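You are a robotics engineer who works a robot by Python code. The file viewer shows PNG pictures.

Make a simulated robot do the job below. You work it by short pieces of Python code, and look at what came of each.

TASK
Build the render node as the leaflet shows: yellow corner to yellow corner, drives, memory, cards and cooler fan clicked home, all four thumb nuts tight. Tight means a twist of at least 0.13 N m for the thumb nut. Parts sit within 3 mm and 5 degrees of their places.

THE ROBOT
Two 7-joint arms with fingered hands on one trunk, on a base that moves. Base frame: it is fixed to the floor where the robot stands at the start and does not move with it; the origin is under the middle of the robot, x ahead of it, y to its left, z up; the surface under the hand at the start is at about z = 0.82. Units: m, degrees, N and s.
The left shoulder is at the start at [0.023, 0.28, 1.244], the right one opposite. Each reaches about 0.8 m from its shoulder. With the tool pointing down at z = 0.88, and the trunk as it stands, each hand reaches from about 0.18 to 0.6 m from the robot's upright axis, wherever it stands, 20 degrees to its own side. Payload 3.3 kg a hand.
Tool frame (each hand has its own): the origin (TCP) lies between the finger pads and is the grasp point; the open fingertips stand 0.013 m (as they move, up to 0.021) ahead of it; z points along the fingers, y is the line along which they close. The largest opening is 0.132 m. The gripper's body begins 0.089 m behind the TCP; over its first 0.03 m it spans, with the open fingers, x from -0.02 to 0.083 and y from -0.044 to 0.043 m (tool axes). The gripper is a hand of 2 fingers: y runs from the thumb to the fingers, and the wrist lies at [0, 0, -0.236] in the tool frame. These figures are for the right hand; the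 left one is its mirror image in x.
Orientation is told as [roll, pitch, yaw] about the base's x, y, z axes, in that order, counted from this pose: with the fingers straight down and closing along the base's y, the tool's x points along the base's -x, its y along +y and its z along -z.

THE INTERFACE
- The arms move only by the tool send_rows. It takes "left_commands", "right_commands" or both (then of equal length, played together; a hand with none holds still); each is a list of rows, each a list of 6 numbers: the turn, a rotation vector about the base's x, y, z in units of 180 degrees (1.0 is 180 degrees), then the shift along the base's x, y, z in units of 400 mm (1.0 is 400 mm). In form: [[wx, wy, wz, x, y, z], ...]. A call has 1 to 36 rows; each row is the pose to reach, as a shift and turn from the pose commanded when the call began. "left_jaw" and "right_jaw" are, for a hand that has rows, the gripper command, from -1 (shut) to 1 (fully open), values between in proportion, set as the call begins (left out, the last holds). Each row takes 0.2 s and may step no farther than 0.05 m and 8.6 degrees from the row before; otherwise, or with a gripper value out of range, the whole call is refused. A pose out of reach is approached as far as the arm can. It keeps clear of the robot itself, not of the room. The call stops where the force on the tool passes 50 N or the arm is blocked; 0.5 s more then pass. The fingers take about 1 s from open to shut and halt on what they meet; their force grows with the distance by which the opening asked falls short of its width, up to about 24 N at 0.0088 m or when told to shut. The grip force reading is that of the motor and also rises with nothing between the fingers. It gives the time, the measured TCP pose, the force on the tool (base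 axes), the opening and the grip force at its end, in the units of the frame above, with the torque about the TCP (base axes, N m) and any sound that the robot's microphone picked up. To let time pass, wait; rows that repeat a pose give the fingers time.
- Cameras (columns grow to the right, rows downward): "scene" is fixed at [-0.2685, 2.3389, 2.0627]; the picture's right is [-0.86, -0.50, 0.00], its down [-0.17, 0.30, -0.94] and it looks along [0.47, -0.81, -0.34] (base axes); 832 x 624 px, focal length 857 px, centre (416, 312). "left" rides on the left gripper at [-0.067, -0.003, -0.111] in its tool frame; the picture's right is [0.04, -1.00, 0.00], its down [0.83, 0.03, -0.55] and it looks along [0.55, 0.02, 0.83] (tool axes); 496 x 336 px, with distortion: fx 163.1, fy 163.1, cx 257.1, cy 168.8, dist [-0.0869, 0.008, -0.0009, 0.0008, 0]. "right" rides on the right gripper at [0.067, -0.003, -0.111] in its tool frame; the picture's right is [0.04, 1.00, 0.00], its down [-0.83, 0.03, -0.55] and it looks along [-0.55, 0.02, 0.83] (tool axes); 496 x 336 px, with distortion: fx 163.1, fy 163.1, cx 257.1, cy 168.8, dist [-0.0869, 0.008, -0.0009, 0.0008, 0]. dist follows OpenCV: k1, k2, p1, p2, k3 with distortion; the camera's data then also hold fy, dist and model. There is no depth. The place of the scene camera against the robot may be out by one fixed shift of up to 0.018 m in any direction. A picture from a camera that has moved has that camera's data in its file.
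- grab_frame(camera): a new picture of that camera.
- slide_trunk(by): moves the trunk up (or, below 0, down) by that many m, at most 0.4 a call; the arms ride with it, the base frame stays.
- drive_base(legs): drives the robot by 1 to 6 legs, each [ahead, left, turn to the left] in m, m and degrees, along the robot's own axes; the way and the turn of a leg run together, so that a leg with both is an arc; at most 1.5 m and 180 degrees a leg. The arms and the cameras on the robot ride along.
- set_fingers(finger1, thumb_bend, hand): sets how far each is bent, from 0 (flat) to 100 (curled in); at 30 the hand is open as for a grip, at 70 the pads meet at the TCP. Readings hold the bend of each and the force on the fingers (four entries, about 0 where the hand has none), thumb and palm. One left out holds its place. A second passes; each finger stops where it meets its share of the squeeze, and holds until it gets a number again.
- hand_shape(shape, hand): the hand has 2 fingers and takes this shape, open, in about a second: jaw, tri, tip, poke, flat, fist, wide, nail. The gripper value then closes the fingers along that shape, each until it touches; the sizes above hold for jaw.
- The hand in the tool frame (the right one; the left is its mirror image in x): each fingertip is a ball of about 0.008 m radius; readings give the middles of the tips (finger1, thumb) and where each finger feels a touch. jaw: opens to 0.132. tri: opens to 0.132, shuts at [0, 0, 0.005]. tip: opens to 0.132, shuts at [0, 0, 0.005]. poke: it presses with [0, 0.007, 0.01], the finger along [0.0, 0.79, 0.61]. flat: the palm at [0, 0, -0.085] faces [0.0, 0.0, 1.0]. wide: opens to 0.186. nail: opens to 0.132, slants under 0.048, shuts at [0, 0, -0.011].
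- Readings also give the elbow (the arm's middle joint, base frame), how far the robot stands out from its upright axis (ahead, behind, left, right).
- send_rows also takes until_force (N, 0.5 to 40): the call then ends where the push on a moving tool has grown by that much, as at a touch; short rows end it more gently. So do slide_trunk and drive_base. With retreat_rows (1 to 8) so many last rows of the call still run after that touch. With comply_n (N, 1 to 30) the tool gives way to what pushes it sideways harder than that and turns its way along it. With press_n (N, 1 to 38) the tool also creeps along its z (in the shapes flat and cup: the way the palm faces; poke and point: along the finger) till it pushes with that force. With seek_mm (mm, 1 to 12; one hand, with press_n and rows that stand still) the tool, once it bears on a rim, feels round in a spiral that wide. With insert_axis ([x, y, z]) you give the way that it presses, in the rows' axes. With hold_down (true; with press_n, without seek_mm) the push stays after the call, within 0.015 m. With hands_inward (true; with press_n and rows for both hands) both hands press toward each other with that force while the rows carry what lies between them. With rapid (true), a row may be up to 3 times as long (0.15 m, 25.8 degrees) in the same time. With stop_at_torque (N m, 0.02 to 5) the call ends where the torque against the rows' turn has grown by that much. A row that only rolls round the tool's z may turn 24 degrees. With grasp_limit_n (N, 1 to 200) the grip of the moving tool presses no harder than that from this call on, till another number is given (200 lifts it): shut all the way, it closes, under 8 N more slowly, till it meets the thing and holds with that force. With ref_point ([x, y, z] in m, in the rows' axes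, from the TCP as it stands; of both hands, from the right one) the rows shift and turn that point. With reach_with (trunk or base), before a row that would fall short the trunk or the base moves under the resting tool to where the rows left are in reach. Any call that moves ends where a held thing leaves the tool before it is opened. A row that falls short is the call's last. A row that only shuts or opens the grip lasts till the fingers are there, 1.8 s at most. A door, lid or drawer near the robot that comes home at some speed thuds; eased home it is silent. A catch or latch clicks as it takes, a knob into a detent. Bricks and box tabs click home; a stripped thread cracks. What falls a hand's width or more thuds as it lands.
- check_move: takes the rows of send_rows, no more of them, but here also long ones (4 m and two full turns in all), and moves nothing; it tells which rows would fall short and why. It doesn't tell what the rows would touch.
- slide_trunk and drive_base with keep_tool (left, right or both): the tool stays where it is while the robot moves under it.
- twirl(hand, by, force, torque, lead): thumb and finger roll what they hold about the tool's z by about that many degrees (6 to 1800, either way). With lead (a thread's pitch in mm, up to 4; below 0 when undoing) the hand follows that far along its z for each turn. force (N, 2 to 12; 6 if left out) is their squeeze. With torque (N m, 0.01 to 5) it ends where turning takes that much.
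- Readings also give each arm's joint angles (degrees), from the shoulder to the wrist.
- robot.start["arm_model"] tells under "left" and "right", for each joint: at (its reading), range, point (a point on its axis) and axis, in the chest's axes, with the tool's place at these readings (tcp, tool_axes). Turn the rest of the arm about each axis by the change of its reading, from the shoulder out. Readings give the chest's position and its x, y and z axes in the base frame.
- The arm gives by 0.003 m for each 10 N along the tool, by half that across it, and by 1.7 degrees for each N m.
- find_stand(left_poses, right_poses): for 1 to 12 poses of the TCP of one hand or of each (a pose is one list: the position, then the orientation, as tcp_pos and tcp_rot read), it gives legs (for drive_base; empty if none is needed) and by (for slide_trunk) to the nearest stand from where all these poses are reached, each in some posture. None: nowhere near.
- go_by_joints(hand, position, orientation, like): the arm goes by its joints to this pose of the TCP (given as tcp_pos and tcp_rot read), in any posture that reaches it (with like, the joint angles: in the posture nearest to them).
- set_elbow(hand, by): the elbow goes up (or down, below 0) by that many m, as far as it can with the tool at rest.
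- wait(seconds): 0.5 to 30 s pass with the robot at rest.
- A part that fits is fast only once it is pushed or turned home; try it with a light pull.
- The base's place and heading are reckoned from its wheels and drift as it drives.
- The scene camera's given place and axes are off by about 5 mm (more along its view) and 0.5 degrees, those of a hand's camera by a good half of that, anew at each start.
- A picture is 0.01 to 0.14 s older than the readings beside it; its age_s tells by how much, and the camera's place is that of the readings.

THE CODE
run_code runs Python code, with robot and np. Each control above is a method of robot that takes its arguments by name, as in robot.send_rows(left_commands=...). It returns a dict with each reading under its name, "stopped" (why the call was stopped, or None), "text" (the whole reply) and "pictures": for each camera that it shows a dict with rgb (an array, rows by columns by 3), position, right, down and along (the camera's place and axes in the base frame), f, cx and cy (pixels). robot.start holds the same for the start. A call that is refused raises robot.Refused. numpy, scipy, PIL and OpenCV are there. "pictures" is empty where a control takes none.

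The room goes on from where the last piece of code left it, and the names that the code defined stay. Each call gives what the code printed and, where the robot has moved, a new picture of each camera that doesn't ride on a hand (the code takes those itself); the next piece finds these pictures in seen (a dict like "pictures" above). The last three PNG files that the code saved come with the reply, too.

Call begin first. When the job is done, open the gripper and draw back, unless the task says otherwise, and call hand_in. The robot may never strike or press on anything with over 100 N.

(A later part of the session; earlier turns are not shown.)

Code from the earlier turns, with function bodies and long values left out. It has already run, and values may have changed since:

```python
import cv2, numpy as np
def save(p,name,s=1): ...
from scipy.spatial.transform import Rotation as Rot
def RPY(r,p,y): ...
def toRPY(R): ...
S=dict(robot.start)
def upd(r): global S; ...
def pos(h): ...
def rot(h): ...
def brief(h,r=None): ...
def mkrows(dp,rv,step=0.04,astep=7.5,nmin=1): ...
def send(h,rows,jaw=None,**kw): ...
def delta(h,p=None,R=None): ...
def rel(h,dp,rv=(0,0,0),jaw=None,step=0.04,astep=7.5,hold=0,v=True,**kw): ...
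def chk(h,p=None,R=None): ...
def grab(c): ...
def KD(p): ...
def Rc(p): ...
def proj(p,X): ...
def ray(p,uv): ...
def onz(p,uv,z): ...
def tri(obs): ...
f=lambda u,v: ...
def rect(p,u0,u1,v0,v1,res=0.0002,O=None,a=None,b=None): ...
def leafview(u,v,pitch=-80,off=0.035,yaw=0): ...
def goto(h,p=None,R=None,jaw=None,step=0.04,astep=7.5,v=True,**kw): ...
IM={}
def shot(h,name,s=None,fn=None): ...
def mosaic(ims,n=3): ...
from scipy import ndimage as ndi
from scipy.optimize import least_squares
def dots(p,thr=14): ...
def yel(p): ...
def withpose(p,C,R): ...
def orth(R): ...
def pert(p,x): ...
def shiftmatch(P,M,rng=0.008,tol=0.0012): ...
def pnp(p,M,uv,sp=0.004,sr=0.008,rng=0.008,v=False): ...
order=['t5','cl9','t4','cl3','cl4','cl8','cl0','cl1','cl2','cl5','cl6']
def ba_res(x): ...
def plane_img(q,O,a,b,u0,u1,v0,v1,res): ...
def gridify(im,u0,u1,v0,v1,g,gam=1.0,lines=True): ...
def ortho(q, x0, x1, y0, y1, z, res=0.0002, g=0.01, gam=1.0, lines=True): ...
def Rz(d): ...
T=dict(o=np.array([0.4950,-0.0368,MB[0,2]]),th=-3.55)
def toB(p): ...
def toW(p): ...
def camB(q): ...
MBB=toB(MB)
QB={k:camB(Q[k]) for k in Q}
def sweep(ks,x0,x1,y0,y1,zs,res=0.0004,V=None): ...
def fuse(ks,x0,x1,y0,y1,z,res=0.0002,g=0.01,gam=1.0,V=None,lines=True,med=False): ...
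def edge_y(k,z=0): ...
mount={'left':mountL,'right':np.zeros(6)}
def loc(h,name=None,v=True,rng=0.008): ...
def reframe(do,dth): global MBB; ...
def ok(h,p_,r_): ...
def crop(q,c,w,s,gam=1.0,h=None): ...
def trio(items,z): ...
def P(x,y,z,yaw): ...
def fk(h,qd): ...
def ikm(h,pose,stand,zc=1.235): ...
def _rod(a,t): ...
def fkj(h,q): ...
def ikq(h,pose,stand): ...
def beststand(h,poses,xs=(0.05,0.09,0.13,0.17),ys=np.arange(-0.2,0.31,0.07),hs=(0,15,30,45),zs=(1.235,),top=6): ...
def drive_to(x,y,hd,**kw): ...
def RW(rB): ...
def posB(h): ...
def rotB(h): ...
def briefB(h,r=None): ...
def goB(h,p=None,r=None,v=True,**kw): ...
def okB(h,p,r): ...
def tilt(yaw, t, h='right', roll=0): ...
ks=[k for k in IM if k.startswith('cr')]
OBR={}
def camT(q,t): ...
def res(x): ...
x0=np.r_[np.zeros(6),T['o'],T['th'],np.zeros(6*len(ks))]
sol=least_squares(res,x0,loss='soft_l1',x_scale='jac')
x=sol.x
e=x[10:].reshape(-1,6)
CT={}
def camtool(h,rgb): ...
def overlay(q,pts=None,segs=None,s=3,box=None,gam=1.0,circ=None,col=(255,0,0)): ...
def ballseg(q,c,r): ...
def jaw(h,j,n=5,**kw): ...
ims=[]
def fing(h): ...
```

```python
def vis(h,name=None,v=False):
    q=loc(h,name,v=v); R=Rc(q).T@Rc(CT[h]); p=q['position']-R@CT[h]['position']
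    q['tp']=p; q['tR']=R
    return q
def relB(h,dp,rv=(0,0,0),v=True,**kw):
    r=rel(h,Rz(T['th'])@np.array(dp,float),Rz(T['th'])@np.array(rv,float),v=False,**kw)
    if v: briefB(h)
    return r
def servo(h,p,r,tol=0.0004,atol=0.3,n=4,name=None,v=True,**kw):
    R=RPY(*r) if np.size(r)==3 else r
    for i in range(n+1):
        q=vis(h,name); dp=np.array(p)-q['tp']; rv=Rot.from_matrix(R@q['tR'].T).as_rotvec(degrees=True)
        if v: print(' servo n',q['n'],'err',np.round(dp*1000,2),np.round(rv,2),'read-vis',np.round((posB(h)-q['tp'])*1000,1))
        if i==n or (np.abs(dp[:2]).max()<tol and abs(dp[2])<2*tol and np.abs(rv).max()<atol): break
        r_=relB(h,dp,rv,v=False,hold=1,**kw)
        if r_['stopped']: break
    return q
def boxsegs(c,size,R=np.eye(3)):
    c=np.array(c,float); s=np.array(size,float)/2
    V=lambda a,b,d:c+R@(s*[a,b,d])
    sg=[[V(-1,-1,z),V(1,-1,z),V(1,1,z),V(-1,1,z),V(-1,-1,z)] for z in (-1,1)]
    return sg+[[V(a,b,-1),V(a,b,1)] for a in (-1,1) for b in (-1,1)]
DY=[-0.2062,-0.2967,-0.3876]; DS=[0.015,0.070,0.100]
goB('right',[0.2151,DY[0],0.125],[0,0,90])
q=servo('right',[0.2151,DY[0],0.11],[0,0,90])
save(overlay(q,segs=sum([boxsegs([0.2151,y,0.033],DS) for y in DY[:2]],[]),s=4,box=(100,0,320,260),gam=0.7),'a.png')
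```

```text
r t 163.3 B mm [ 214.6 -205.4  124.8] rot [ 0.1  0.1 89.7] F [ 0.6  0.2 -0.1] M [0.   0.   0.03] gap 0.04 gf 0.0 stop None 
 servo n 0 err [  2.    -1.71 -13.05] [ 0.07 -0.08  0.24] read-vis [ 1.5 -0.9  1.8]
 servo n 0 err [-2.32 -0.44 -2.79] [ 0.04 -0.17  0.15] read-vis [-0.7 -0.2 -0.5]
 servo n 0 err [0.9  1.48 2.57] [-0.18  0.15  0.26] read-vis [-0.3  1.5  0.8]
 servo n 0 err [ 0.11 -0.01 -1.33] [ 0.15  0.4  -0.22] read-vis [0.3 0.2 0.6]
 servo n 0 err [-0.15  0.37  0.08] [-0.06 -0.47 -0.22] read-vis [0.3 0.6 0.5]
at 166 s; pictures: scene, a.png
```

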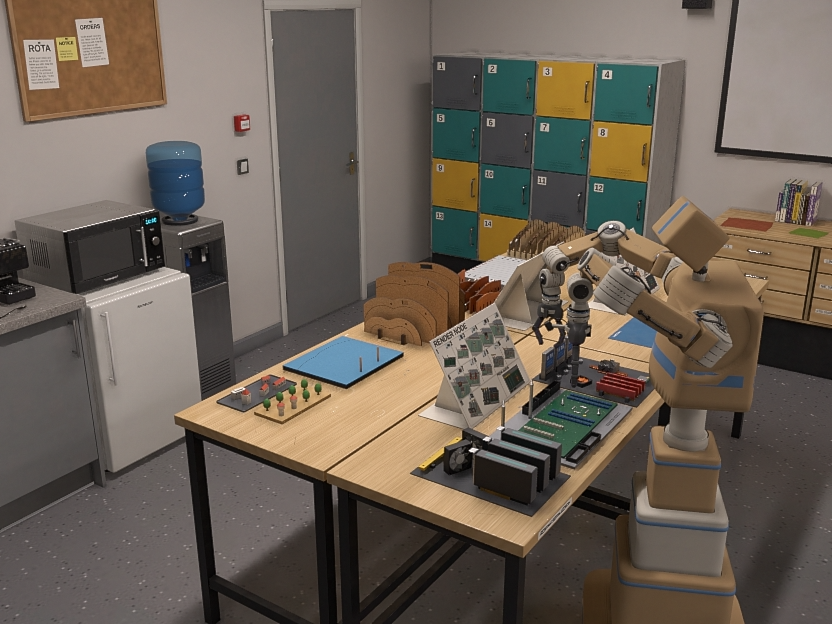

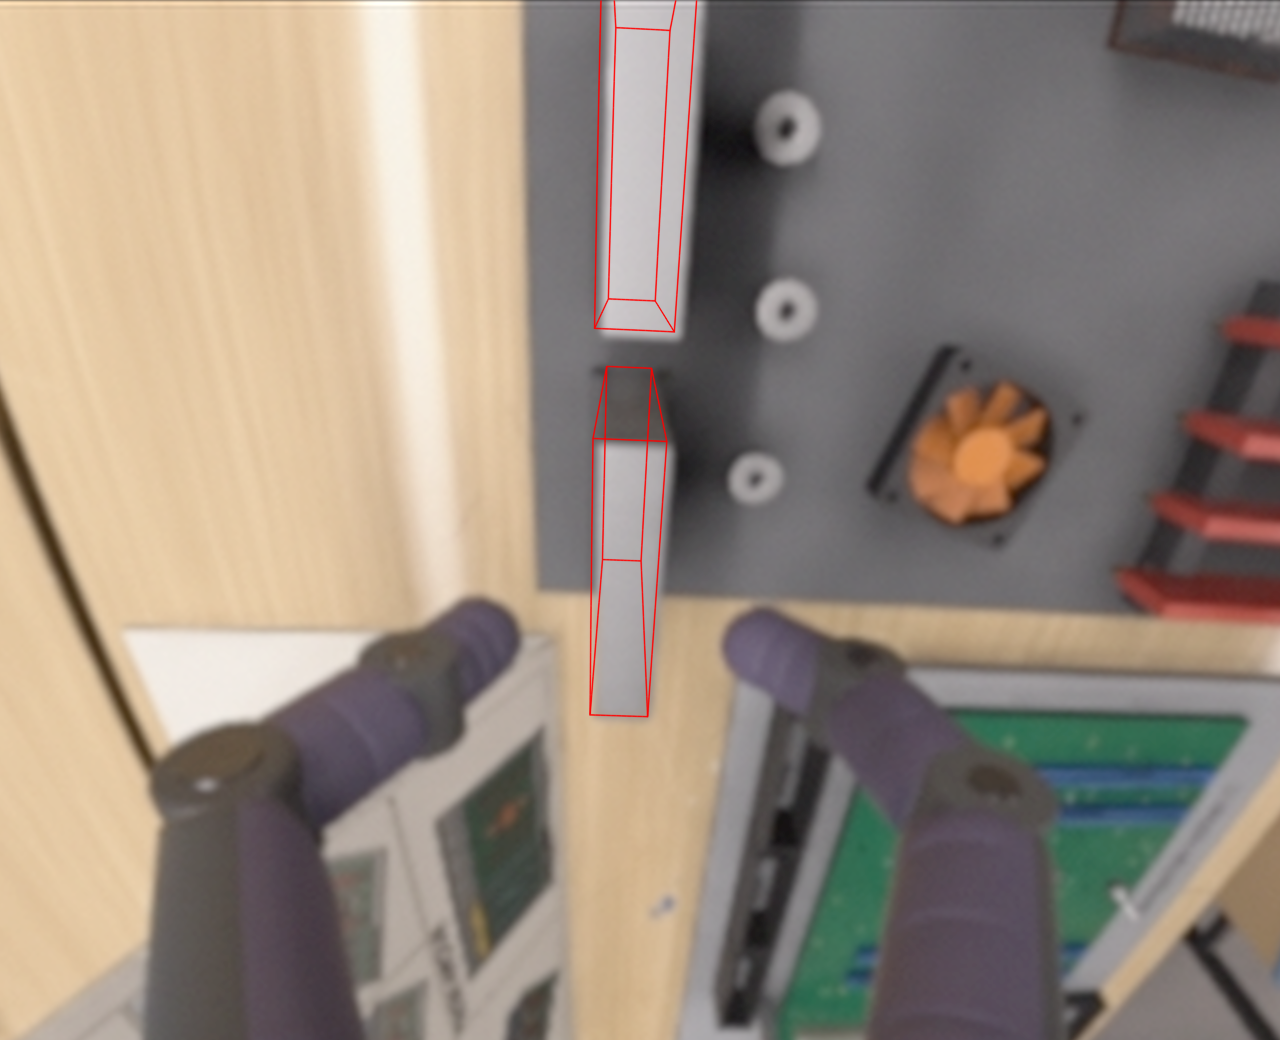

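```python
def fitedges(q,model,x0,sig,search=3.0,nper=10,mask=None,iters=4,v=True,ming=2.0):
    """model(x)->list of (A,B[,pol]) 3D segments; x0 start, sig prior sd"""
    im=ndi.gaussian_filter(q['rgb'].astype(float),(0.5,0.5,0)); x0=np.array(x0,float); x=x0.copy(); sig=np.array(sig,float)
    ts=(np.arange(nper)+0.5)/nper
    def samp(x,qq=None):
        sg=model(x); qq=q
        if isinstance(sg,tuple): qq,sg=sg
        A=np.array([s[0] for s in sg],float); B=np.array([s[1] for s in sg],float)
        Pn=(A[:,None]+(B-A)[:,None]*ts[None,:,None]).reshape(-1,3); Dn=np.repeat((B-A)/np.linalg.norm(B-A,axis=1,keepdims=True),nper,0)
        return qq,Pn,Dn
    for it in range(iters):
        qq,Pn,Dn=samp(x); uv=proj(qq,Pn); t=proj(qq,Pn+Dn*1e-4)-uv; t/=np.linalg.norm(t,axis=1,keepdims=True); nr=np.c_[-t[:,1],t[:,0]]
        sr=max(1.25,search*(0.6**it)); o=np.arange(-sr-0.5,sr+0.51,0.25)
        pts=uv[:,None]+nr[:,None]*o[None,:,None]
        val=np.stack([ndi.map_coordinates(im[...,c],[pts[...,1],pts[...,0]],order=3,mode='nearest') for c in range(3)],-1)
        g=np.linalg.norm(val[:,2:]-val[:,:-2],axis=-1)/0.5/np.sqrt(3); oo=o[1:-1]
        j=g.argmax(1); good=(j>0)&(j<len(oo)-1)&(uv[:,0]>2)&(uv[:,0]<493)&(uv[:,1]>2)&(uv[:,1]<333); j=np.clip(j,1,len(oo)-2); ii=np.arange(len(j))
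        a,b,c=g[ii,j-1],g[ii,j],g[ii,j+1]; off=oo[j]+0.25*0.5*(a-c)/(a-2*b+c-1e-9); good&=b>ming
        if mask is not None: good&=~mask[np.clip(uv[:,1].round().astype(int),0,335),np.clip(uv[:,0].round().astype(int),0,495)]
        tg=uv+nr*off[:,None]; w=np.clip(b/10,0.3,1)
        def res(z):
            qq,Pz,_=samp(x0+z*sig); return np.r_[(((proj(qq,Pz)-tg)*nr).sum(1)*w)[good]/0.3,z]
        s=least_squares(res,(x-x0)/sig,loss='soft_l1'); x=x0+s.x*sig
    if v: print('fit n',good.sum(),'/',len(good),'rms px',np.round(np.sqrt(np.mean((s.fun[:-len(x)]*0.3)**2)),2),'x',np.round(x,2),'sd',np.round(np.sqrt(np.diag(np.linalg.inv(s.jac.T@s.jac)))*sig,2))
    return x
def pose6(x): return np.array(x[:3])/1000, Rot.from_euler('xyz',x[3:6],degrees=True).as_matrix()
def mk(segs):
    def m(x):
        c,R=pose6(x); return [(c+R@np.array(s[0])/1000,c+R@np.array(s[1])/1000) for s in segs]
    return m
def poly(pts,closed=True):
    pts=list(pts); return [(pts[i],pts[(i+1)%len(pts)]) for i in range(len(pts) if closed else len(pts)-1)]
def rectseg(a,b,z,cx=0,cy=0): return poly([(cx-a,cy-b,z),(cx+a,cy-b,z),(cx+a,cy+b,z),(cx-a,cy+b,z)])
dtop=mk(rectseg(7.5,35,0))
x=fitedges(q,dtop,[215.1,-206.2,83,0,0,0],[3,3,1,0.3,0.3,2]); print(q['tp']*1000,toRPY(q['tR']))
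d=np.array([x[0]/1000,x[1]/1000,x[2]/1000-0.020])-q['tp']
relB('right',d,[0,0,x[5]+90-toRPY(q['tR'])[2]],step=0.012,until_force=4)
q=vis('right'); x=fitedges(q,mk([((-7.5,-35,0),(7.5,-35,0)),((-7.5,-35,0),(-7.5,-10,0)),((7.5,-35,0),(7.5,-10,0)),((7.5,-35,0),(7.5,-35,-80)),((-7.5,-35,0),(-7.5,-35,-80))]),[215.1,-206.2,83,0,0,0],[3,3,1,0.3,0.3,2]); print(q['tp']*1000,toRPY(q['tR']))
save(overlay(q,segs=boxsegs([x[0]/1000,x[1]/1000,x[2]/1000-0.05],DS),s=4,box=(100,0,320,260),gam=0.7),'a.png')
```

```text
fit n 39 / 40 rms px 0.19 x [ 214.04 -205.6    84.34   -0.02    0.01   -0.21] sd [0.08 0.18 0.44 0.29 0.3  0.2 ]
[ 215.2487 -206.5688  109.9211] [ 0.4726 -0.0594 90.2225]
r t 168.1 B mm [ 213.9 -204.7   65.4] rot [ 0.4 -0.1 89.7] F [-0.6  0.4  0. ] M [-0.02  0.05 -0.01] gap 0.04 gf 0.1 stop None 
fit n 47 / 50 rms px 0.33 x [ 215.81 -204.42   81.84   -0.05   -0.08   -0.4 ] sd [0.2  0.22 0.6  0.29 0.18 0.41]
[ 215.3829 -205.1137   62.5905] [ 0.4606 -0.034  89.6218]
at 168 s; pictures: scene, a.png
```

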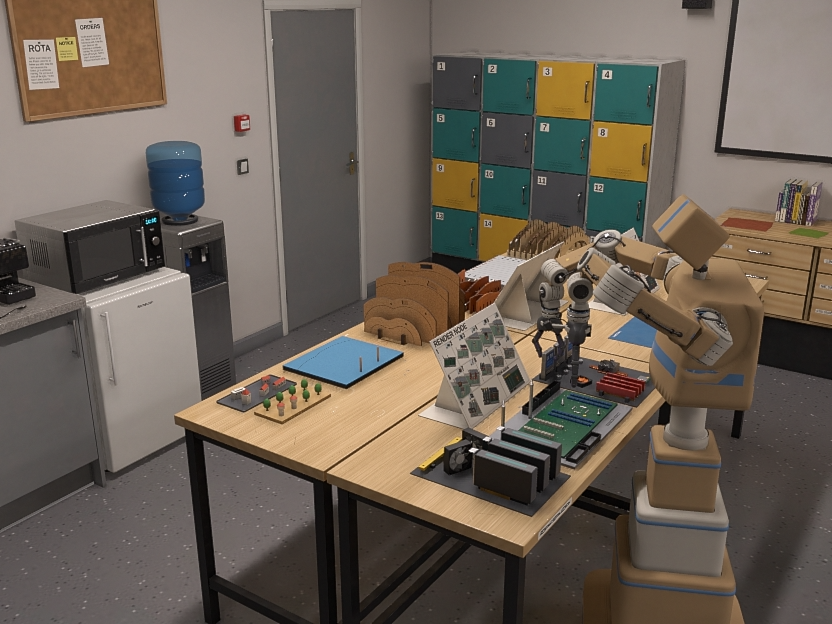

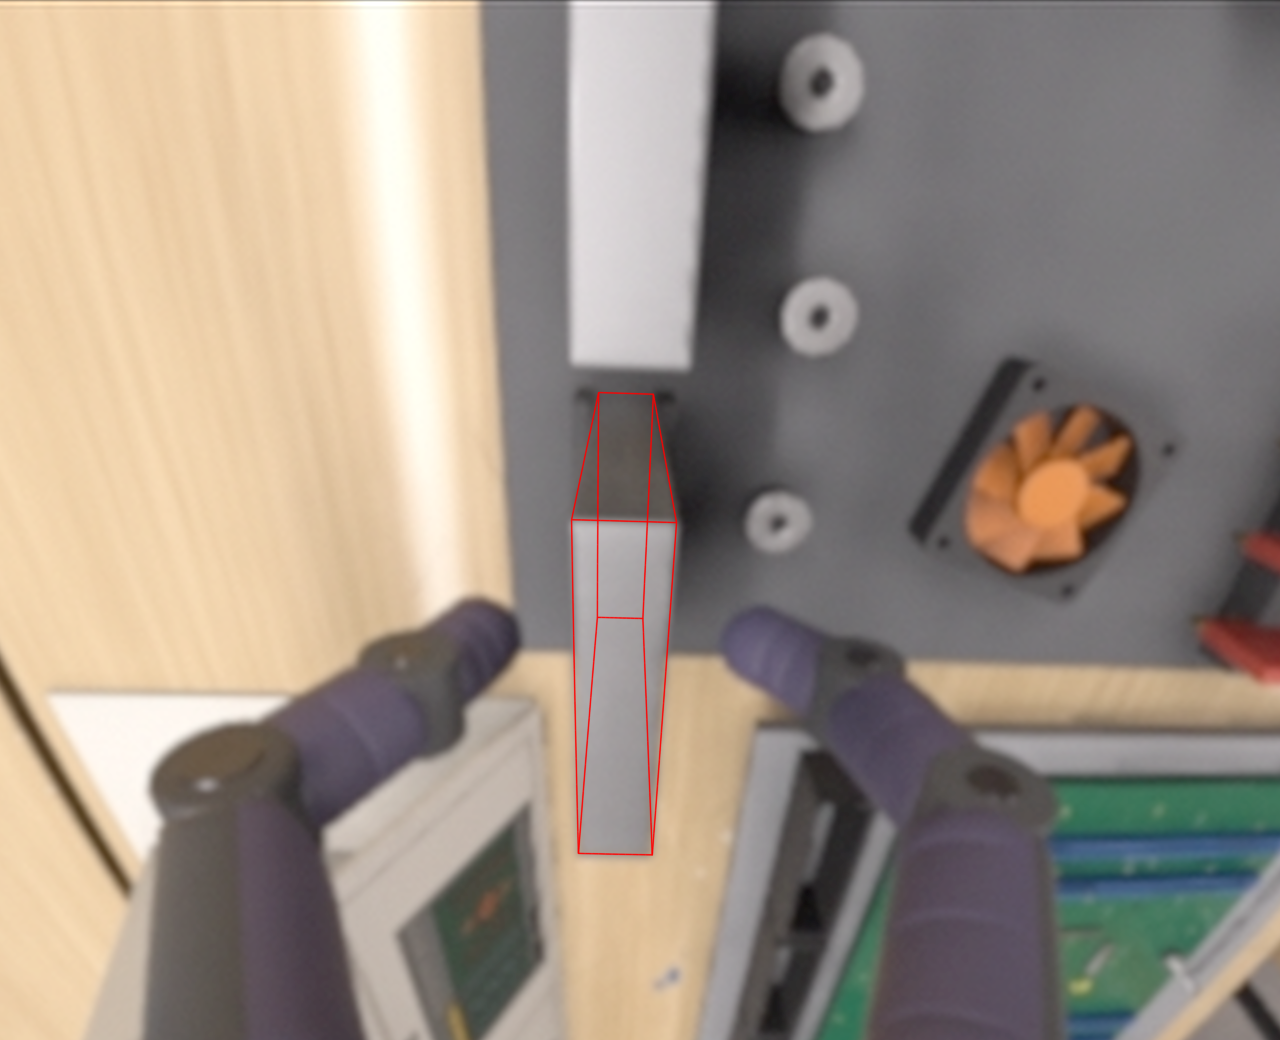

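```python
jaw('right',-1,n=3); fing('right'); briefB('right')
relB('right',[0,0,0.02],step=0.005,hold=2); fing('right'); print(S.get('right_mean force'))
relB('right',[0,0,0.04],step=0.015,hold=2); fing('right'); print(S.get('right_mean force'))
goB('right',[0.1376,-0.15,0.125],[0,0,90],step=0.02)
q=vis('right',v=True)
dfull=mk(rectseg(7.5,35,0)+[((7.5,-35,0),(7.5,-35,-100)),((-7.5,-35,0),(-7.5,-35,-100)),((-7.5,-35,-100),(7.5,-35,-100))])
x=fitedges(q,dfull,list(q['tp']*1000+[0.3,0.7,19.3])+[0,0,0],[3,3,2,2,2,2]); print(q['tp']*1000,toRPY(q['tR']))
c,R=pose6(x)
save(overlay(q,segs=boxsegs(c+R@[0,0,-0.05],DS,R),s=4,box=(100,0,320,260),gam=0.7),'a.png')
```

```text
170.7 jaw gap 0.0122 gf 24.2 tips [[-0.2, 12.0, 5.0], [-0.4, -13.0, 3.7]] bend [68.0, 66.0] ff [21.6, 0.1, 0.0, 0.0, 21.3, 0.0] {'right_touch': [[0.0007, 0.0068, 0.0045], [0.0005, -0.0085, 0.0043]]}
r t 170.7 B mm [ 214.1 -204.7   65.3] rot [ 0.4 -0.1 89.7] F [-0.7 -0.1 -0.1] M [ 0.   -0.01  0.02] gap 0.0122 gf 24.2 stop None 
r t 172.4 B mm [ 214.5 -206.2   86.4] rot [ 0.4 -0.1 89.7] F [ 0.  -0.3 -1.2] M [0.05 0.   0.  ] gap 0.0122 gf 24.2 stop None 
172.4 jaw gap 0.0122 gf 24.2 tips [[-0.2, 12.0, 5.0], [-0.4, -13.0, 3.7]] bend [68.0, 66.0] ff [21.5, 0.0, 0.0, 0.0, 21.6, 0.0] {'right_touch': [[0.0006, 0.0068, 0.0049], [0.0001, -0.0081, 0.0043]]}
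[0.18, -0.05, -1.76]
r t 173.6 B mm [ 216.1 -205.1  124.3] rot [ 0.3 -0.1 89.7] F [ 0.2  0.4 -0.9] M [-0.    0.02  0.02] gap 0.0122 gf 23.9 stop None 
173.6 jaw gap 0.0122 gf 23.9 tips [[-0.2, 12.0, 5.0], [-0.4, -13.0, 3.7]] bend [68.0, 66.0] ff [21.6, 0.1, 0.0, 0.0, 21.5, 0.0] {'right_touch': [[0.0004, 0.0073, 0.004], [-0.0003, -0.008, 0.0037]]}
[-0.41, -0.58, -0.95]
r t 175.0 B mm [ 134.3 -149.8  126.1] rot [-0.1  0.2 90.2] F [-0.4 -0.7 -1.4] M [0.01 0.02 0.  ] gap 0.0122 gf 23.6 stop None 
pnp n 3 / 7 rms 0.101 dC mm [ 1.47 -1.87 -0.17] drot [ 0.   -0.01  0.01]
fit n 69 / 70 rms px 0.31 x [ 132.74 -146.63  148.02    0.15   -1.38    0.38] sd [0.09 0.09 0.19 0.07 0.15 0.23]
[ 132.8343 -147.0655  126.5569] [-0.0205  0.1432 90.2502]
at 175 s; pictures: scene, a.png
```

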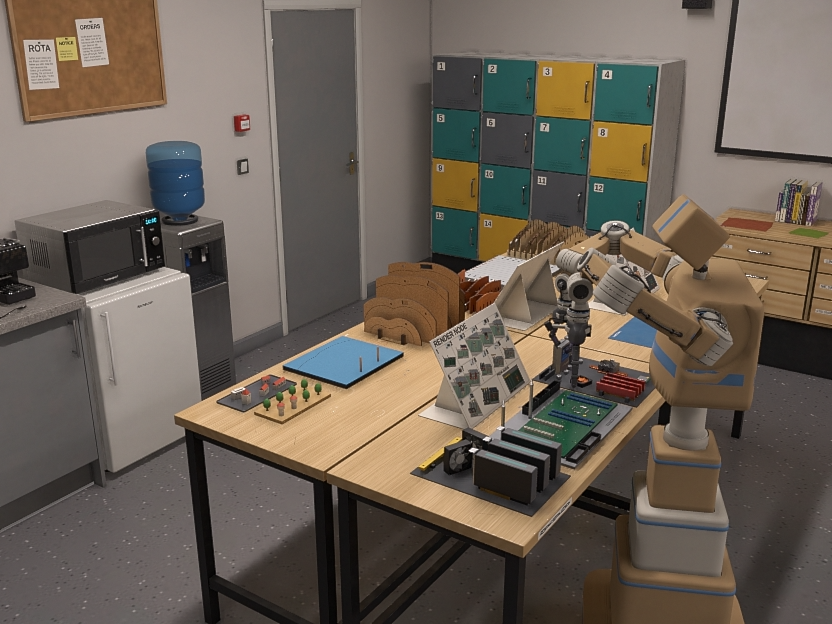

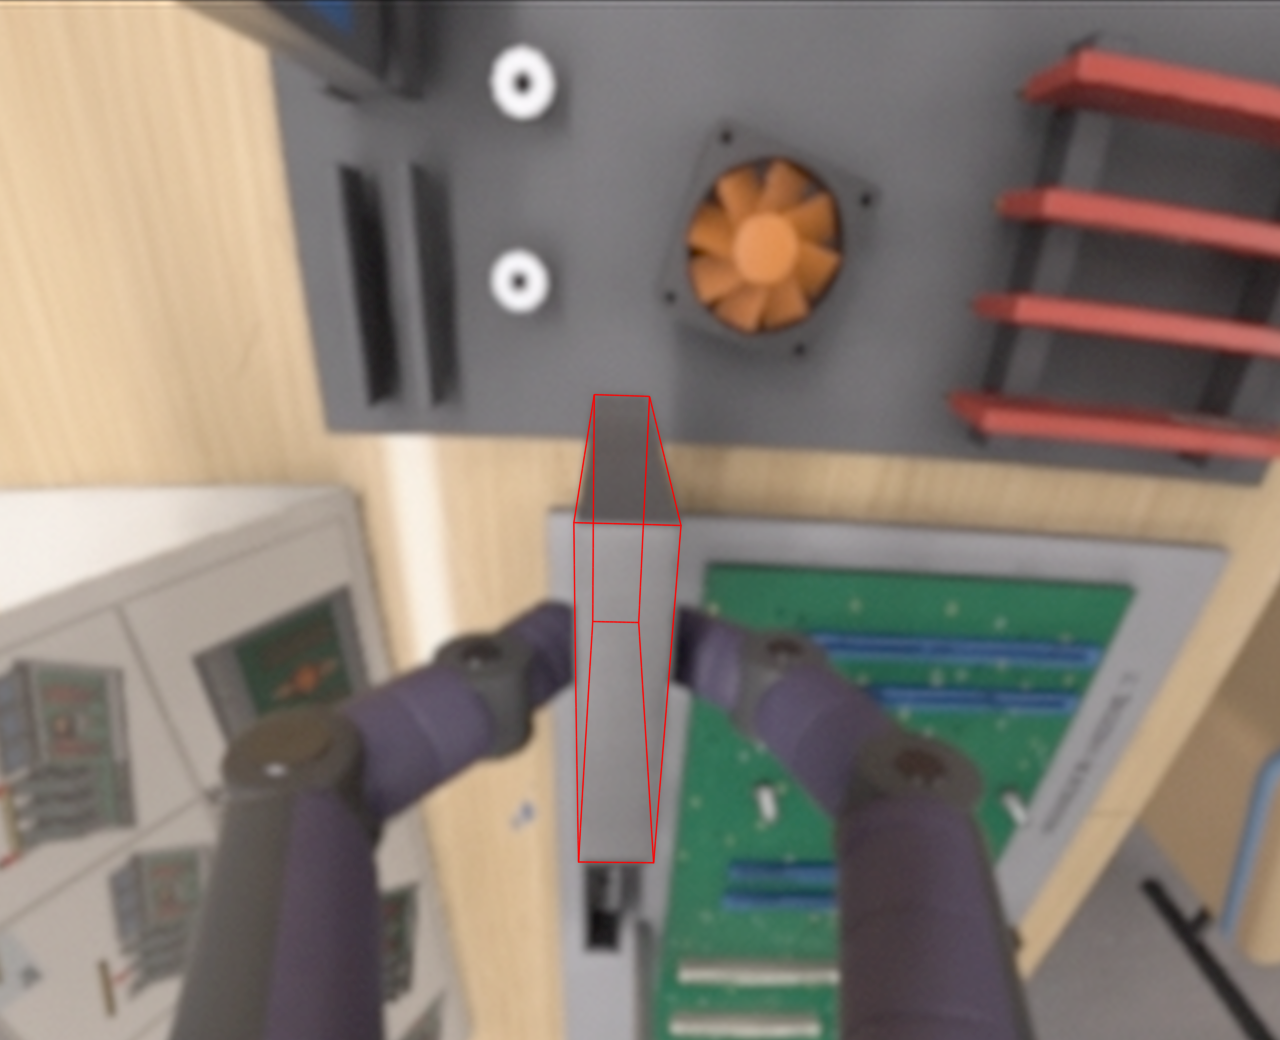

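```python
HELD={}
def remember(h,q,x):
    c,R=pose6(x); HELD[h]=(q['tR'].T@(c-q['tp']),q['tR'].T@R)
def predict(h,q):
    c=q['tp']+q['tR']@HELD[h][0]; R=q['tR']@HELD[h][1]
    return np.r_[c*1000,Rot.from_matrix(R).as_euler('xyz',degrees=True)]
def move_obj(h,q,x,tgt,v=False,**kw):
    c,R=pose6(x); ct,Rt=pose6(tgt); dR=Rt@R.T
    pn=ct+dR@(q['tp']-c)
    return relB(h,pn-q['tp'],Rot.from_matrix(dR).as_rotvec(degrees=True),v=v,**kw)
def servo_obj(h,model,tgt,tip=(0,0,0),sig=(1,1,1,1,1,1),tol=0.35,atol=0.4,n=4,fit=True,step=0.02,**kw):
    for i in range(n+1):
        q=vis(h); x=predict(h,q)
        if fit: x=fitedges(q,model,x,sig,v=False,**kw); remember(h,q,x)
        c,R=pose6(x); ct,Rt=pose6(tgt); e=(ct+Rt@np.array(tip)/1000-c-R@np.array(tip)/1000)*1000; ea=Rot.from_matrix(Rt@R.T).as_rotvec(degrees=True)
        print(' n',q['n'],'tip err',np.round(e,2),'ang',np.round(ea,2),'inhand',np.round(HELD[h][0]*1000,1))
        if i==n or (np.abs(e[:2]).max()<tol and abs(e[2])<1.5 and np.abs(ea).max()<atol): break
        r=move_obj(h,q,x,tgt,hold=1,step=step)
        if r['stopped']: break
    return q,x
remember('right',q,x)
BY=[74.5,-5.0,-84.5]
move_obj('right',q,x,[137.6,BY[0]-3,145,0,0,0],v=True,step=0.025)
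q,x=servo_obj('right',dfull,[137.6,BY[0],128,0,0,0],tip=(0,0,-100))
c,R=pose6(x)
bays=[[np.array(s[0])/1000,np.array(s[1])/1000] for y in BY for s in rectseg(10.65,38.3,20,137.6,y)]
save(overlay(q,segs=boxsegs(c+R@[0,0,-0.05],DS,R)+bays,s=5,box=(130,20,260,220),gam=0.6),'a.png')
```

```text
r t 177.9 B mm [138.9  66.8 119.8] rot [ 1.4  0.  89.7] F [ 0.6  0.  -0.6] M [ 0.   -0.03  0.01] gap 0.0122 gf 24.4 stop None 
 n 26 tip err [ -1.18   7.74 -13.38] ang [-0.34 -0.23  0.12] inhand [ -0.3   0.1 -21.5]
 n 29 tip err [-1.22  0.74 -1.36] ang [0.32 0.42 0.33] inhand [ -0.1   0.1 -21.7]
 n 28 tip err [-1.16 -0.16 -0.09] ang [ 0.1   0.29 -0.15] inhand [ -0.1   0.1 -21.8]
 n 28 tip err [-1.25 -0.03 -0.37] ang [0.28 0.29 0.02] inhand [ -0.1   0.1 -21.8]
 n 26 tip err [-1.76  1.44 -1.55] ang [0.51 1.33 0.06] inhand [  0.3   0.1 -22.6]
at 180 s; pictures: scene, a.png
```

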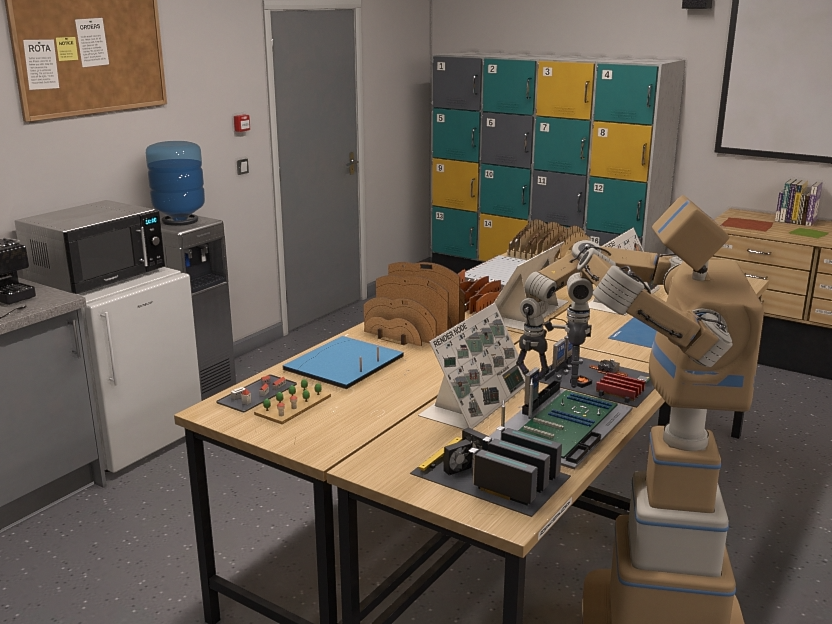

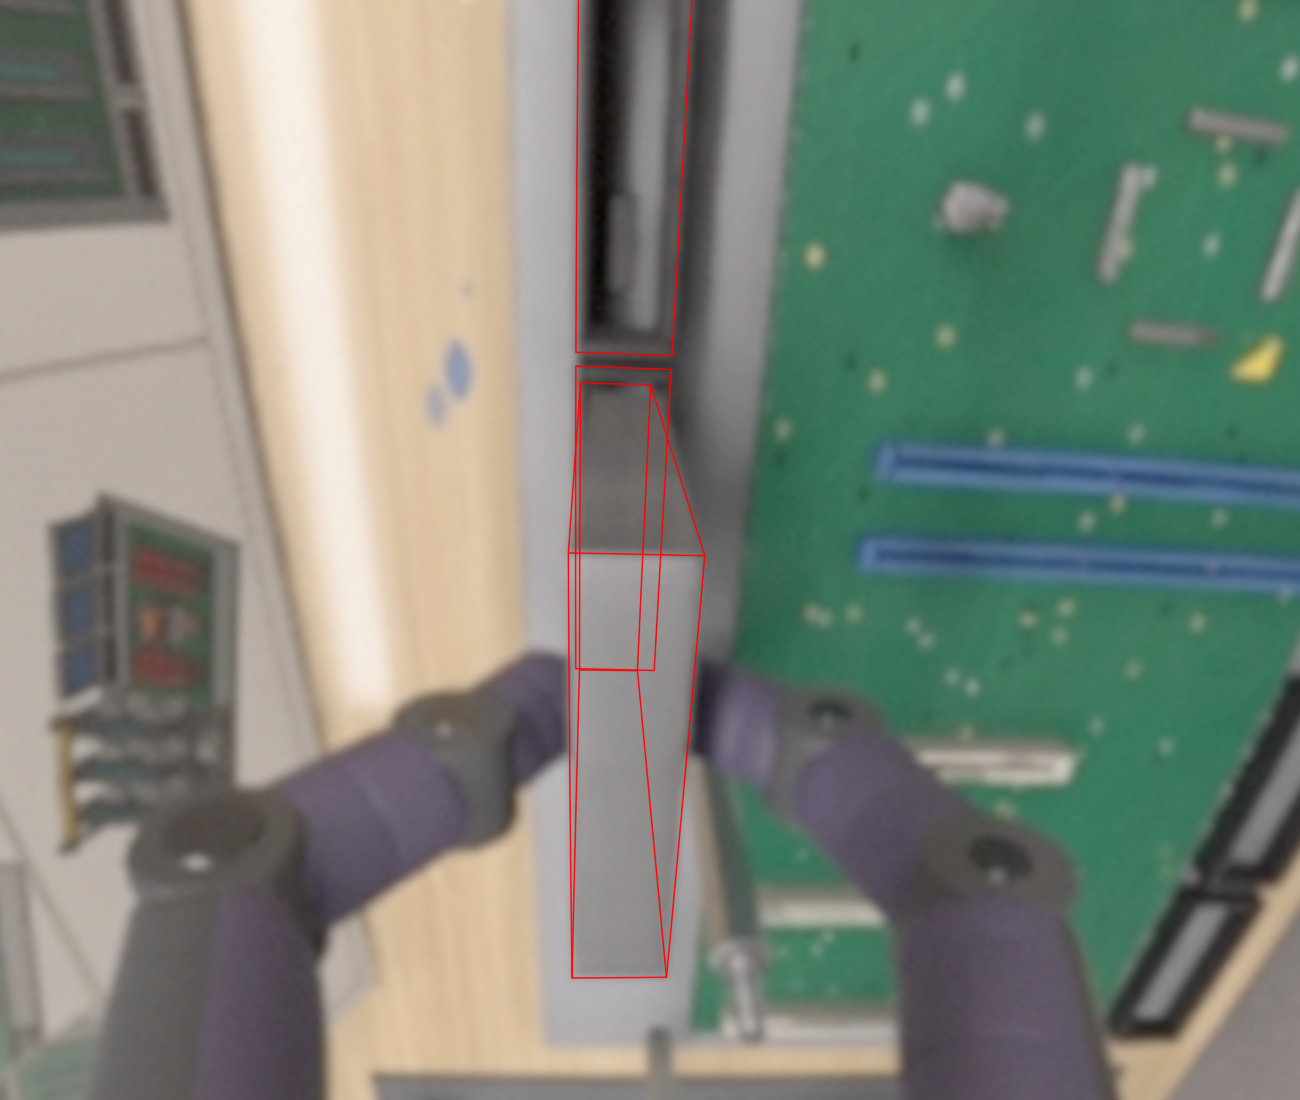

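```python
upd(robot.wait(seconds=1)); briefB('right'); fing('right'); print(S['right_mean force'],S['right_joint angles'])
q=vis('right',v=True); x=fitedges(q,dfull,predict('right',q),[1,1,1,1,1,1]); print(q['tp']*1000,toRPY(q['tR']))
print(S['text'])
save(seen['scene']['rgb'][270:440,470:620],'a.png',7)
```

```text
r t 181.4 B mm [136.7  75.4 107.3] rot [ 1.8 -0.1 89.9] F [-0.2 -0.4 -1.1] M [-0.01 -0.    0.01] gap 0.0122 gf 23.9 stop None 
181.4 jaw gap 0.0122 gf 23.9 tips [[-0.2, 12.0, 5.0], [-0.4, -13.0, 3.7]] bend [68.0, 66.0] ff [21.5, 0.0, 0.0, 0.0, 21.6, 0.0] {'right_touch': [[-0.0003, 0.0069, 0.0043], [0.0, -0.0076, 0.0043]]}
[0.0, 0.07, -1.63] [98.6, 8.3, -113.6, 67.7, -72.0, 17.3, -5.9]
pnp n 27 / 33 rms 0.121 dC mm [-0.55 -0.37  0.55] drot [-0.11 -0.06 -0.02]
fit n 65 / 70 rms px 0.37 x [137.28  73.9  129.72  -0.73  -1.15  -0.13] sd [0.06 0.11 0.19 0.13 0.17 0.16]
[136.7481  74.3832 106.9636] [ 1.6705 -0.1372 90.0625]
t: 181.4
left_tcp_pos: [0.4056, 0.3072, 1.1303]
left_tcp_rot: [-0.1, 0.2, 19.9]
left_contact_force: [-0.3, 0.4, -0.1]
left_mean force: [0.18, -0.18, 0.11]
left_moment: [0.0, 0.05, 0.01]
left_finger_gap: 0.132
left_grasp_force: 0.1
left_shape: jaw
left_bend: [30.0, 30.0]
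left_finger forces: [0.1, 0.0, 0.0, 0.0, 0.1, 0.0]
left_fingertips: [[0.0002, 0.0741, 0.0054], [0.0005, -0.0753, 0.0048]]
left_joint angles: [125.8, 24.4, -98.6, 111.9, -83.8, 31.8, -93.6]
left_elbow: [0.2547, 0.4546, 1.4275]
right_tcp_pos: [0.6376, 0.0269, 0.9473]
right_tcp_rot: [1.8, -0.1, 86.4]
right_contact_force: [-0.2, -0.4, -1.1]
right_mean force: [0.0, 0.07, -1.63]
right_moment: [-0.01, 0.0, 0.01]
right_finger_gap: 0.0122
right_grasp_force: 23.9
right_shape: jaw
right_bend: [68.0, 66.0]
right_finger forces: [21.5, 0.0, 0.0, 0.0, 21.6, 0.0]
right_fingertips: [[-0.0002, 0.012, 0.005], [-0.0004, -0.013, 0.0037]]
right_touch: [[-0.0003, 0.0069, 0.0043], [0.0, -0.0076, 0.0043]]
right_joint angles: [98.6, 8.3, -113.6, 67.7, -72.0, 17.3, -5.9]
right_elbow: [0.5461, -0.1515, 1.3057]
trunk travel left (down, up): [-0.555, 0.206]
robot x, y, heading: [0.1498, 0.0194, 20.8]
stands out: [0.518, 0.307, 0.434, 0.37]
chest position: [0.1582, 0.0206, 1.2738]
chest axes: [[0.9372, 0.3486, -0.014], [-0.3486, 0.9373, -0.0003], [0.013, 0.0051, 0.9999]]
at 181 s; pictures: scene, a.png
```

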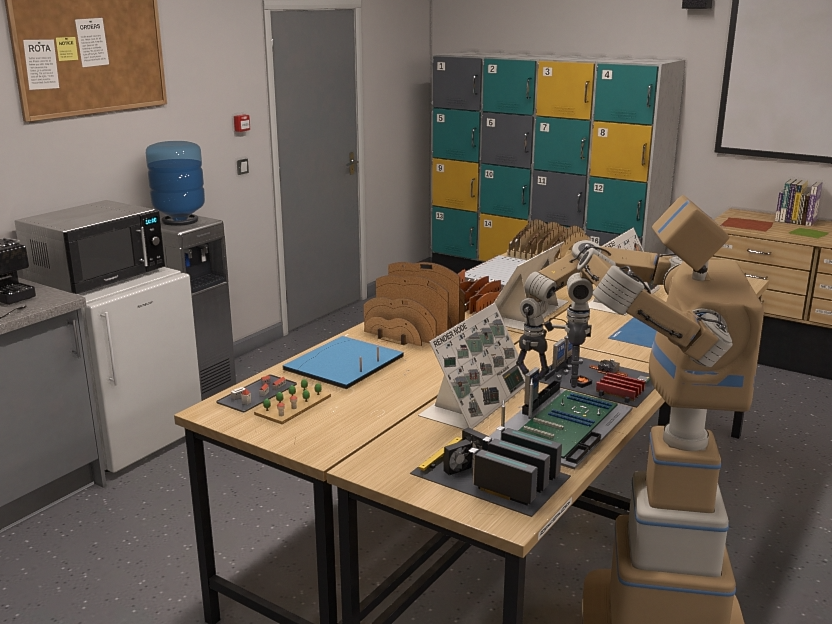

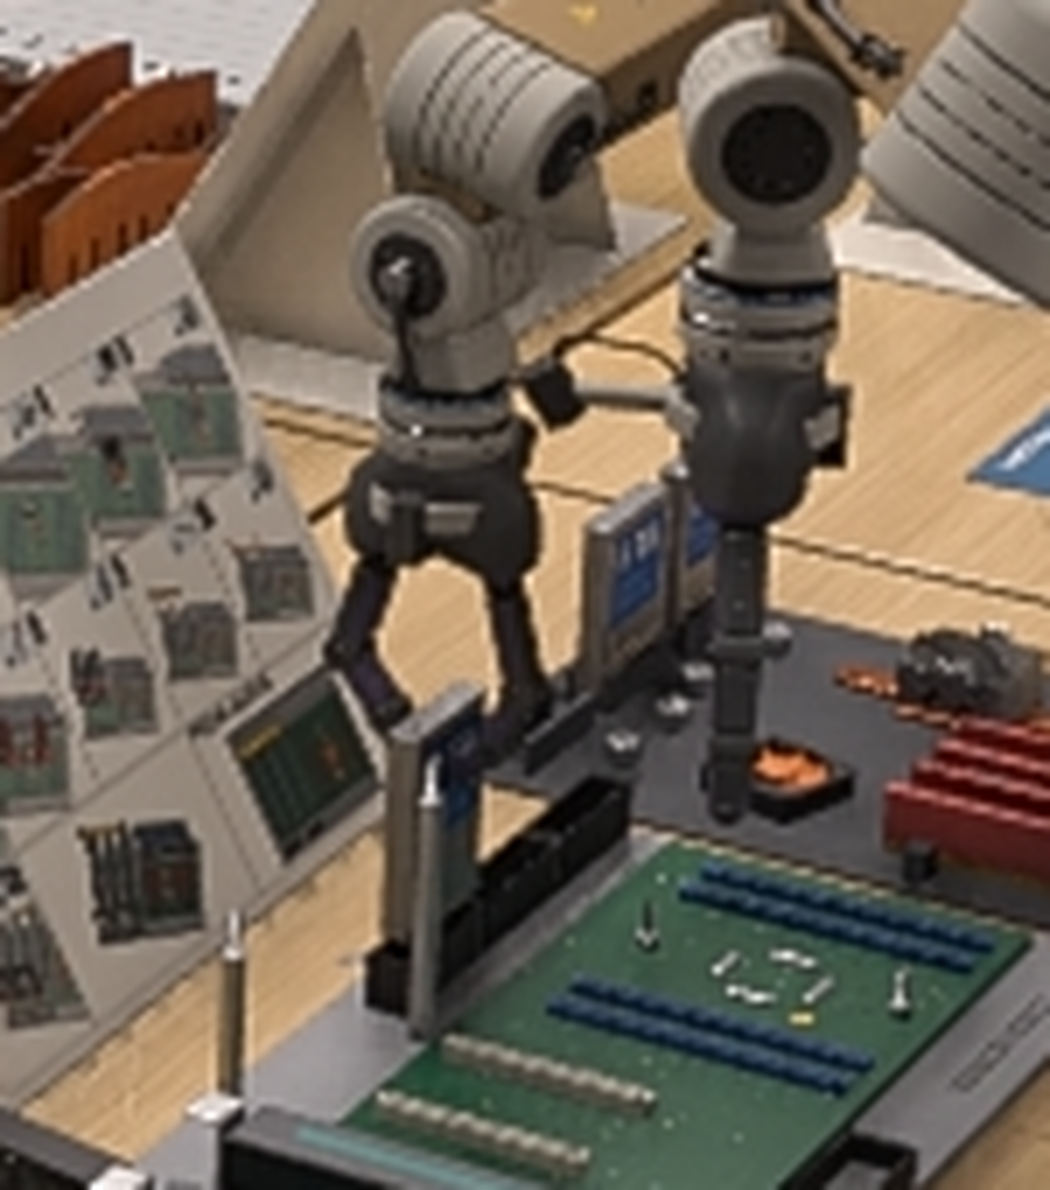

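```python
goB('right',[0.19,0.05,0.12],[0,0,90],step=0.02)
q=vis('right',v=True)
x=fitedges(q,dfull,list(q['tp']*1000+[0,0.4,21.5])+[0,-1,0],[3,3,2,2,2,2],nper=16); print(q['tp']*1000,toRPY(q['tR'])); remember('right',q,x)
c,R=pose6(x)
save(overlay(q,segs=boxsegs(c+R@[0,0,-0.05],DS,R),s=6,box=(180,60,150,170),gam=0.8),'a.png')
move_obj('right',q,x,[137.6,BY[0]-2,135,0,0,0],v=True,step=0.02)
q,x=servo_obj('right',dfull,[137.6,BY[0],125,0,0,0],tip=(0,0,-100),fit=False)
c,R=pose6(x)
save(overlay(q,segs=boxsegs(c+R@[0,0,-0.05],DS,R)+bays,s=6,box=(180,60,150,170),gam=0.6),'b.png')
```

```text
r t 182.8 B mm [191.2  50.3 120.1] rot [ 0.4  0.  90.1] F [ 0.4  0.3 -2.8] M [-0.02 -0.03  0.  ] gap 0.0122 gf 23.9 stop None 
pnp n 22 / 30 rms 0.1 dC mm [0.25 0.63 0.3 ] drot [-0.14 -0.05 -0.03]
fit n 108 / 112 rms px 0.23 x [190.51  50.04 141.54   0.22  -1.28   0.2 ] sd [0.05 0.07 0.12 0.05 0.09 0.12]
[190.5237  49.549  120.291 ] [ 0.2889 -0.0419 90.1243]
r t 183.9 B mm [136.6  72.3 114.1] rot [ 1.4  0.3 89.9] F [-0.   0.3 -1.1] M [0.04 0.   0.01] gap 0.0122 gf 23.9 stop None 
 n 24 tip err [ 0.55  2.24 -9.95] ang [ 0.06  0.32 -0.15] inhand [ -0.5   0.1 -21.3]
 n 27 tip err [ 0.2  -0.26 -0.55] ang [-0.29 -0.07  0.38] inhand [ -0.5   0.1 -21.3]
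at 185 s; pictures: scene, a.png, b.png
```

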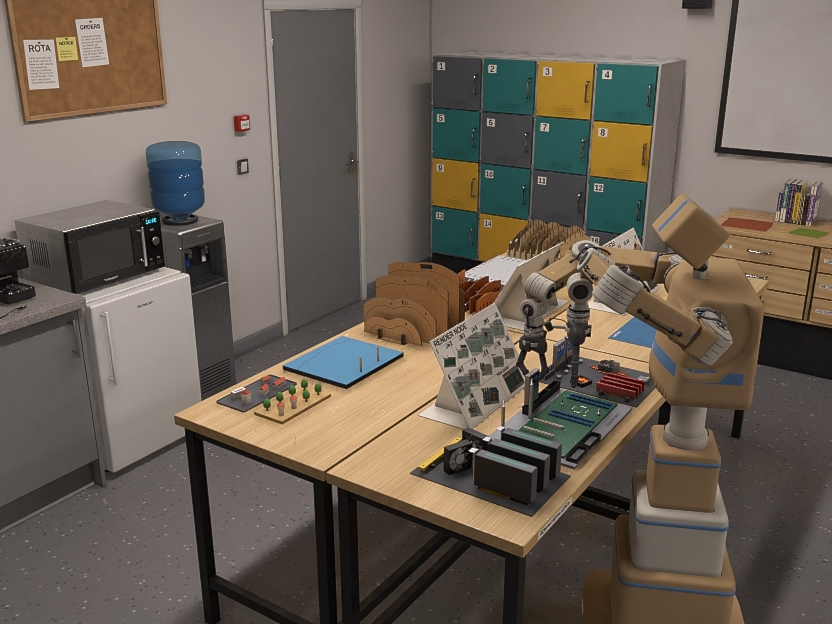

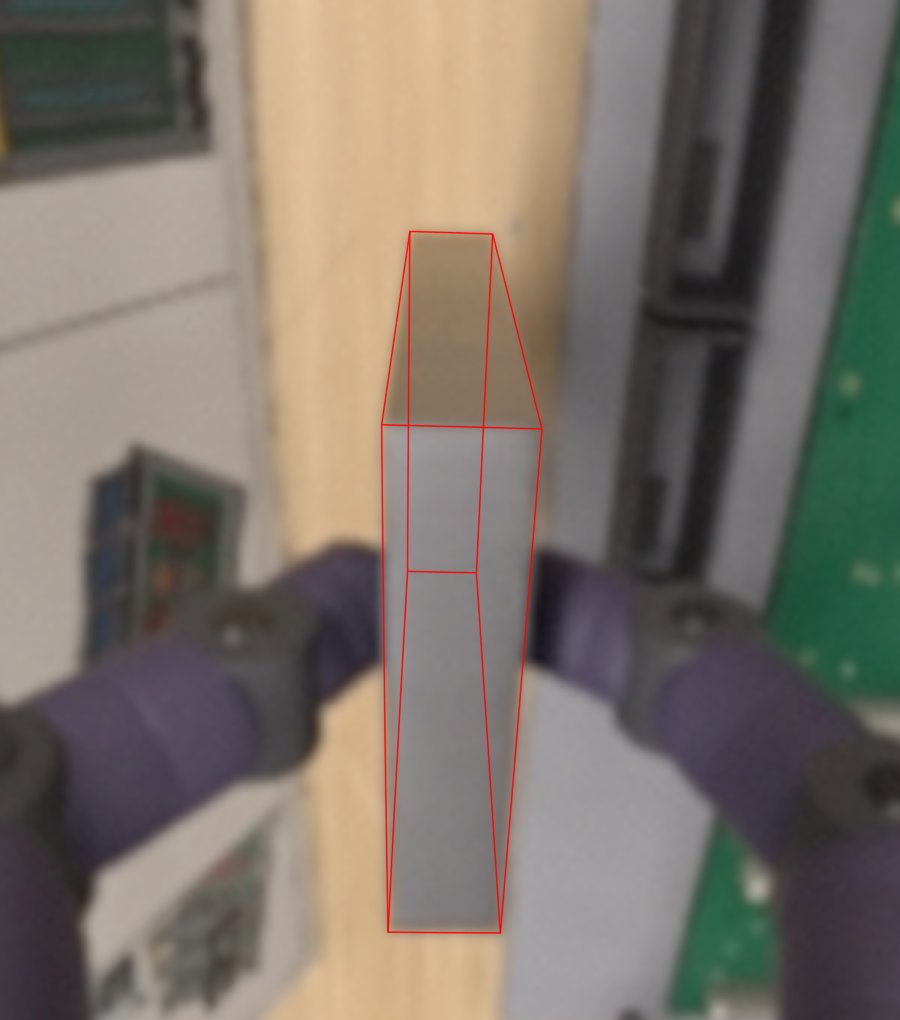

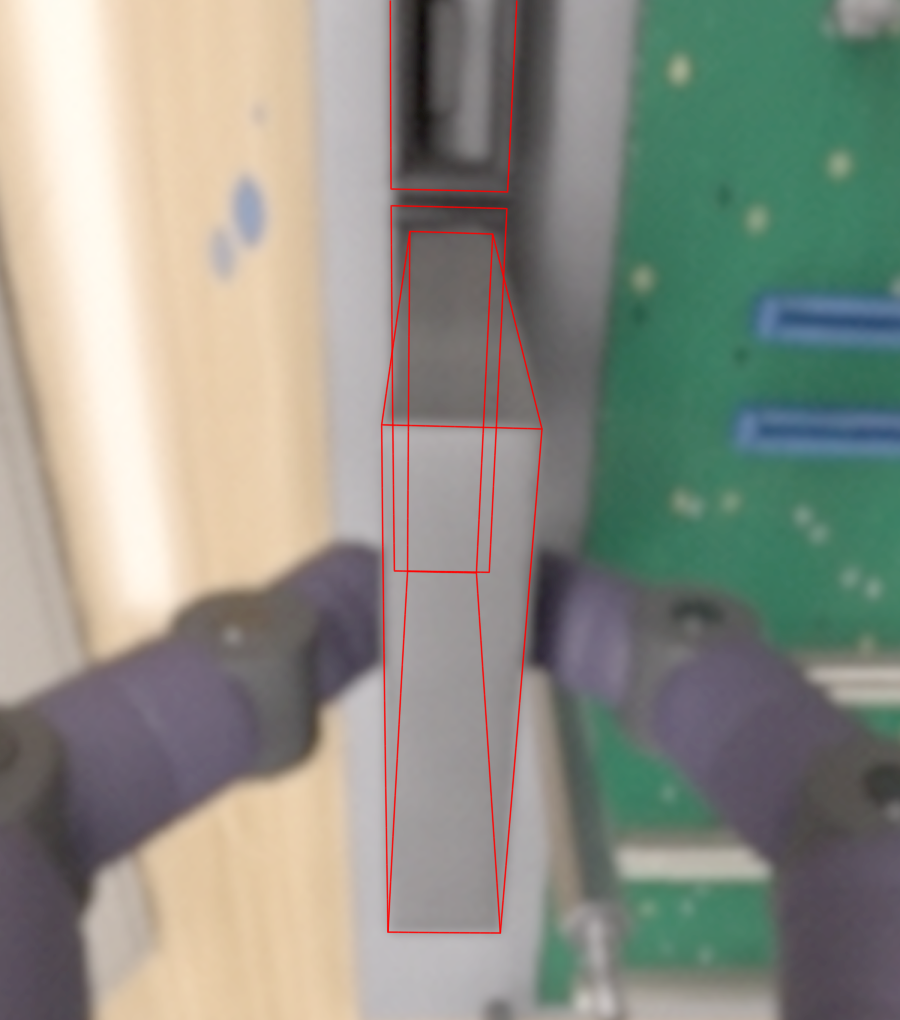

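```python
def objstate(h):
    q=vis(h); x=predict(h,q); print('  obj',np.round(x,1),'n',q['n']); return q,x
relB('right',[0,0,-0.014],step=0.002,until_force=4); q,x=objstate('right')
if not S['stopped']:
    relB('right',[0,0,-0.03],step=0.002,until_force=5); q,x=objstate('right')
print(S['text'])
```

```text
r t 186.3 B mm [137.7  74.9  89.3] rot [ 1.8  0.1 89.5] F [-0.5 -0.3 -1.4] M [-0.02  0.04  0.01] gap 0.0122 gf 24.0 stop None 
  obj [138.5  75.3 110.5   0.2   0.1  -0.4] n 27
right t 189.2 pos [0.6381 0.0266 0.9111] rot [1.8, 0.1, 86.0] F [-1.1, -1.3, -0.4] M [-0.02, 0.02, 0.02] gap 0.0124 gf 23.8 stop stopped in row 12 (right hand): the force on the tool changed by as much as was asked; the commanded pose now lies on the row's line, as far along as the tool got 
r t 189.2 B mm [137.3  75.2  71.1] rot [ 1.8  0.1 89.5] F [-1.  -1.4 -0.4] M [-0.02  0.02  0.02] gap 0.0124 gf 23.8 stop stopped in row 12 (right hand): the force on the tool changed by as much as was asked; the commanded pose now lies on the row's line, as far along as the tool got {'heard': 'snap'}
  obj [138.1  75.7  91.9   0.1   0.2  -0.3] n 27
t: 189.2
left_tcp_pos: [0.4056, 0.307, 1.1301]
left_tcp_rot: [-0.1, 0.2, 19.9]
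left_contact_force: [0.0, -0.2, -0.1]
left_moment: [0.02, -0.01, -0.01]
left_finger_gap: 0.132
left_grasp_force: 0.0
left_shape: jaw
left_bend: [30.0, 30.0]
left_finger forces: [0.1, 0.0, 0.0, 0.1, 0.0, 0.1]
left_fingertips: [[0.0002, 0.0741, 0.0054], [0.0005, -0.0753, 0.0048]]
left_joint angles: [125.2, 24.5, -98.9, 112.2, -83.4, 31.1, -93.3]
left_elbow: [0.2553, 0.4551, 1.4364]
right_tcp_pos: [0.6381, 0.0266, 0.9111]
right_tcp_rot: [1.8, 0.1, 86.0]
right_contact_force: [-1.1, -1.3, -0.4]
right_moment: [-0.02, 0.02, 0.02]
right_finger_gap: 0.0124
right_grasp_force: 23.8
right_shape: jaw
right_bend: [68.0, 66.0]
right_finger forces: [23.6, 0.0, 0.0, 0.0, 22.2, 0.1]
right_fingertips: [[-0.0002, 0.012, 0.005], [-0.001, -0.013, 0.0028]]
right_touch: [[0.0002, 0.0073, 0.0038], [-0.0001, -0.0074, 0.0048]]
right_joint angles: [93.6, 6.5, -115.8, 63.2, -68.5, 15.5, -7.0]
right_elbow: [0.5471, -0.1431, 1.2798]
right joints allow a turn about the tool's z of: [190.0, -180.0]
trunk travel left (down, up): [-0.561, 0.2]
robot x, y, heading: [0.1498, 0.0194, 20.8]
stands out: [0.519, 0.307, 0.434, 0.363]
chest position: [0.1584, 0.019, 1.2792]
chest axes: [[0.9372, 0.3486, -0.013], [-0.3486, 0.9373, -0.0002], [0.0122, 0.0047, 0.9999]]
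heard: snap
stopped in row 12 (right hand): the force on the tool changed by as much as was asked; the commanded pose now lies on the row's line, as far along as the tool got
at 189 s; pictures: scene
```

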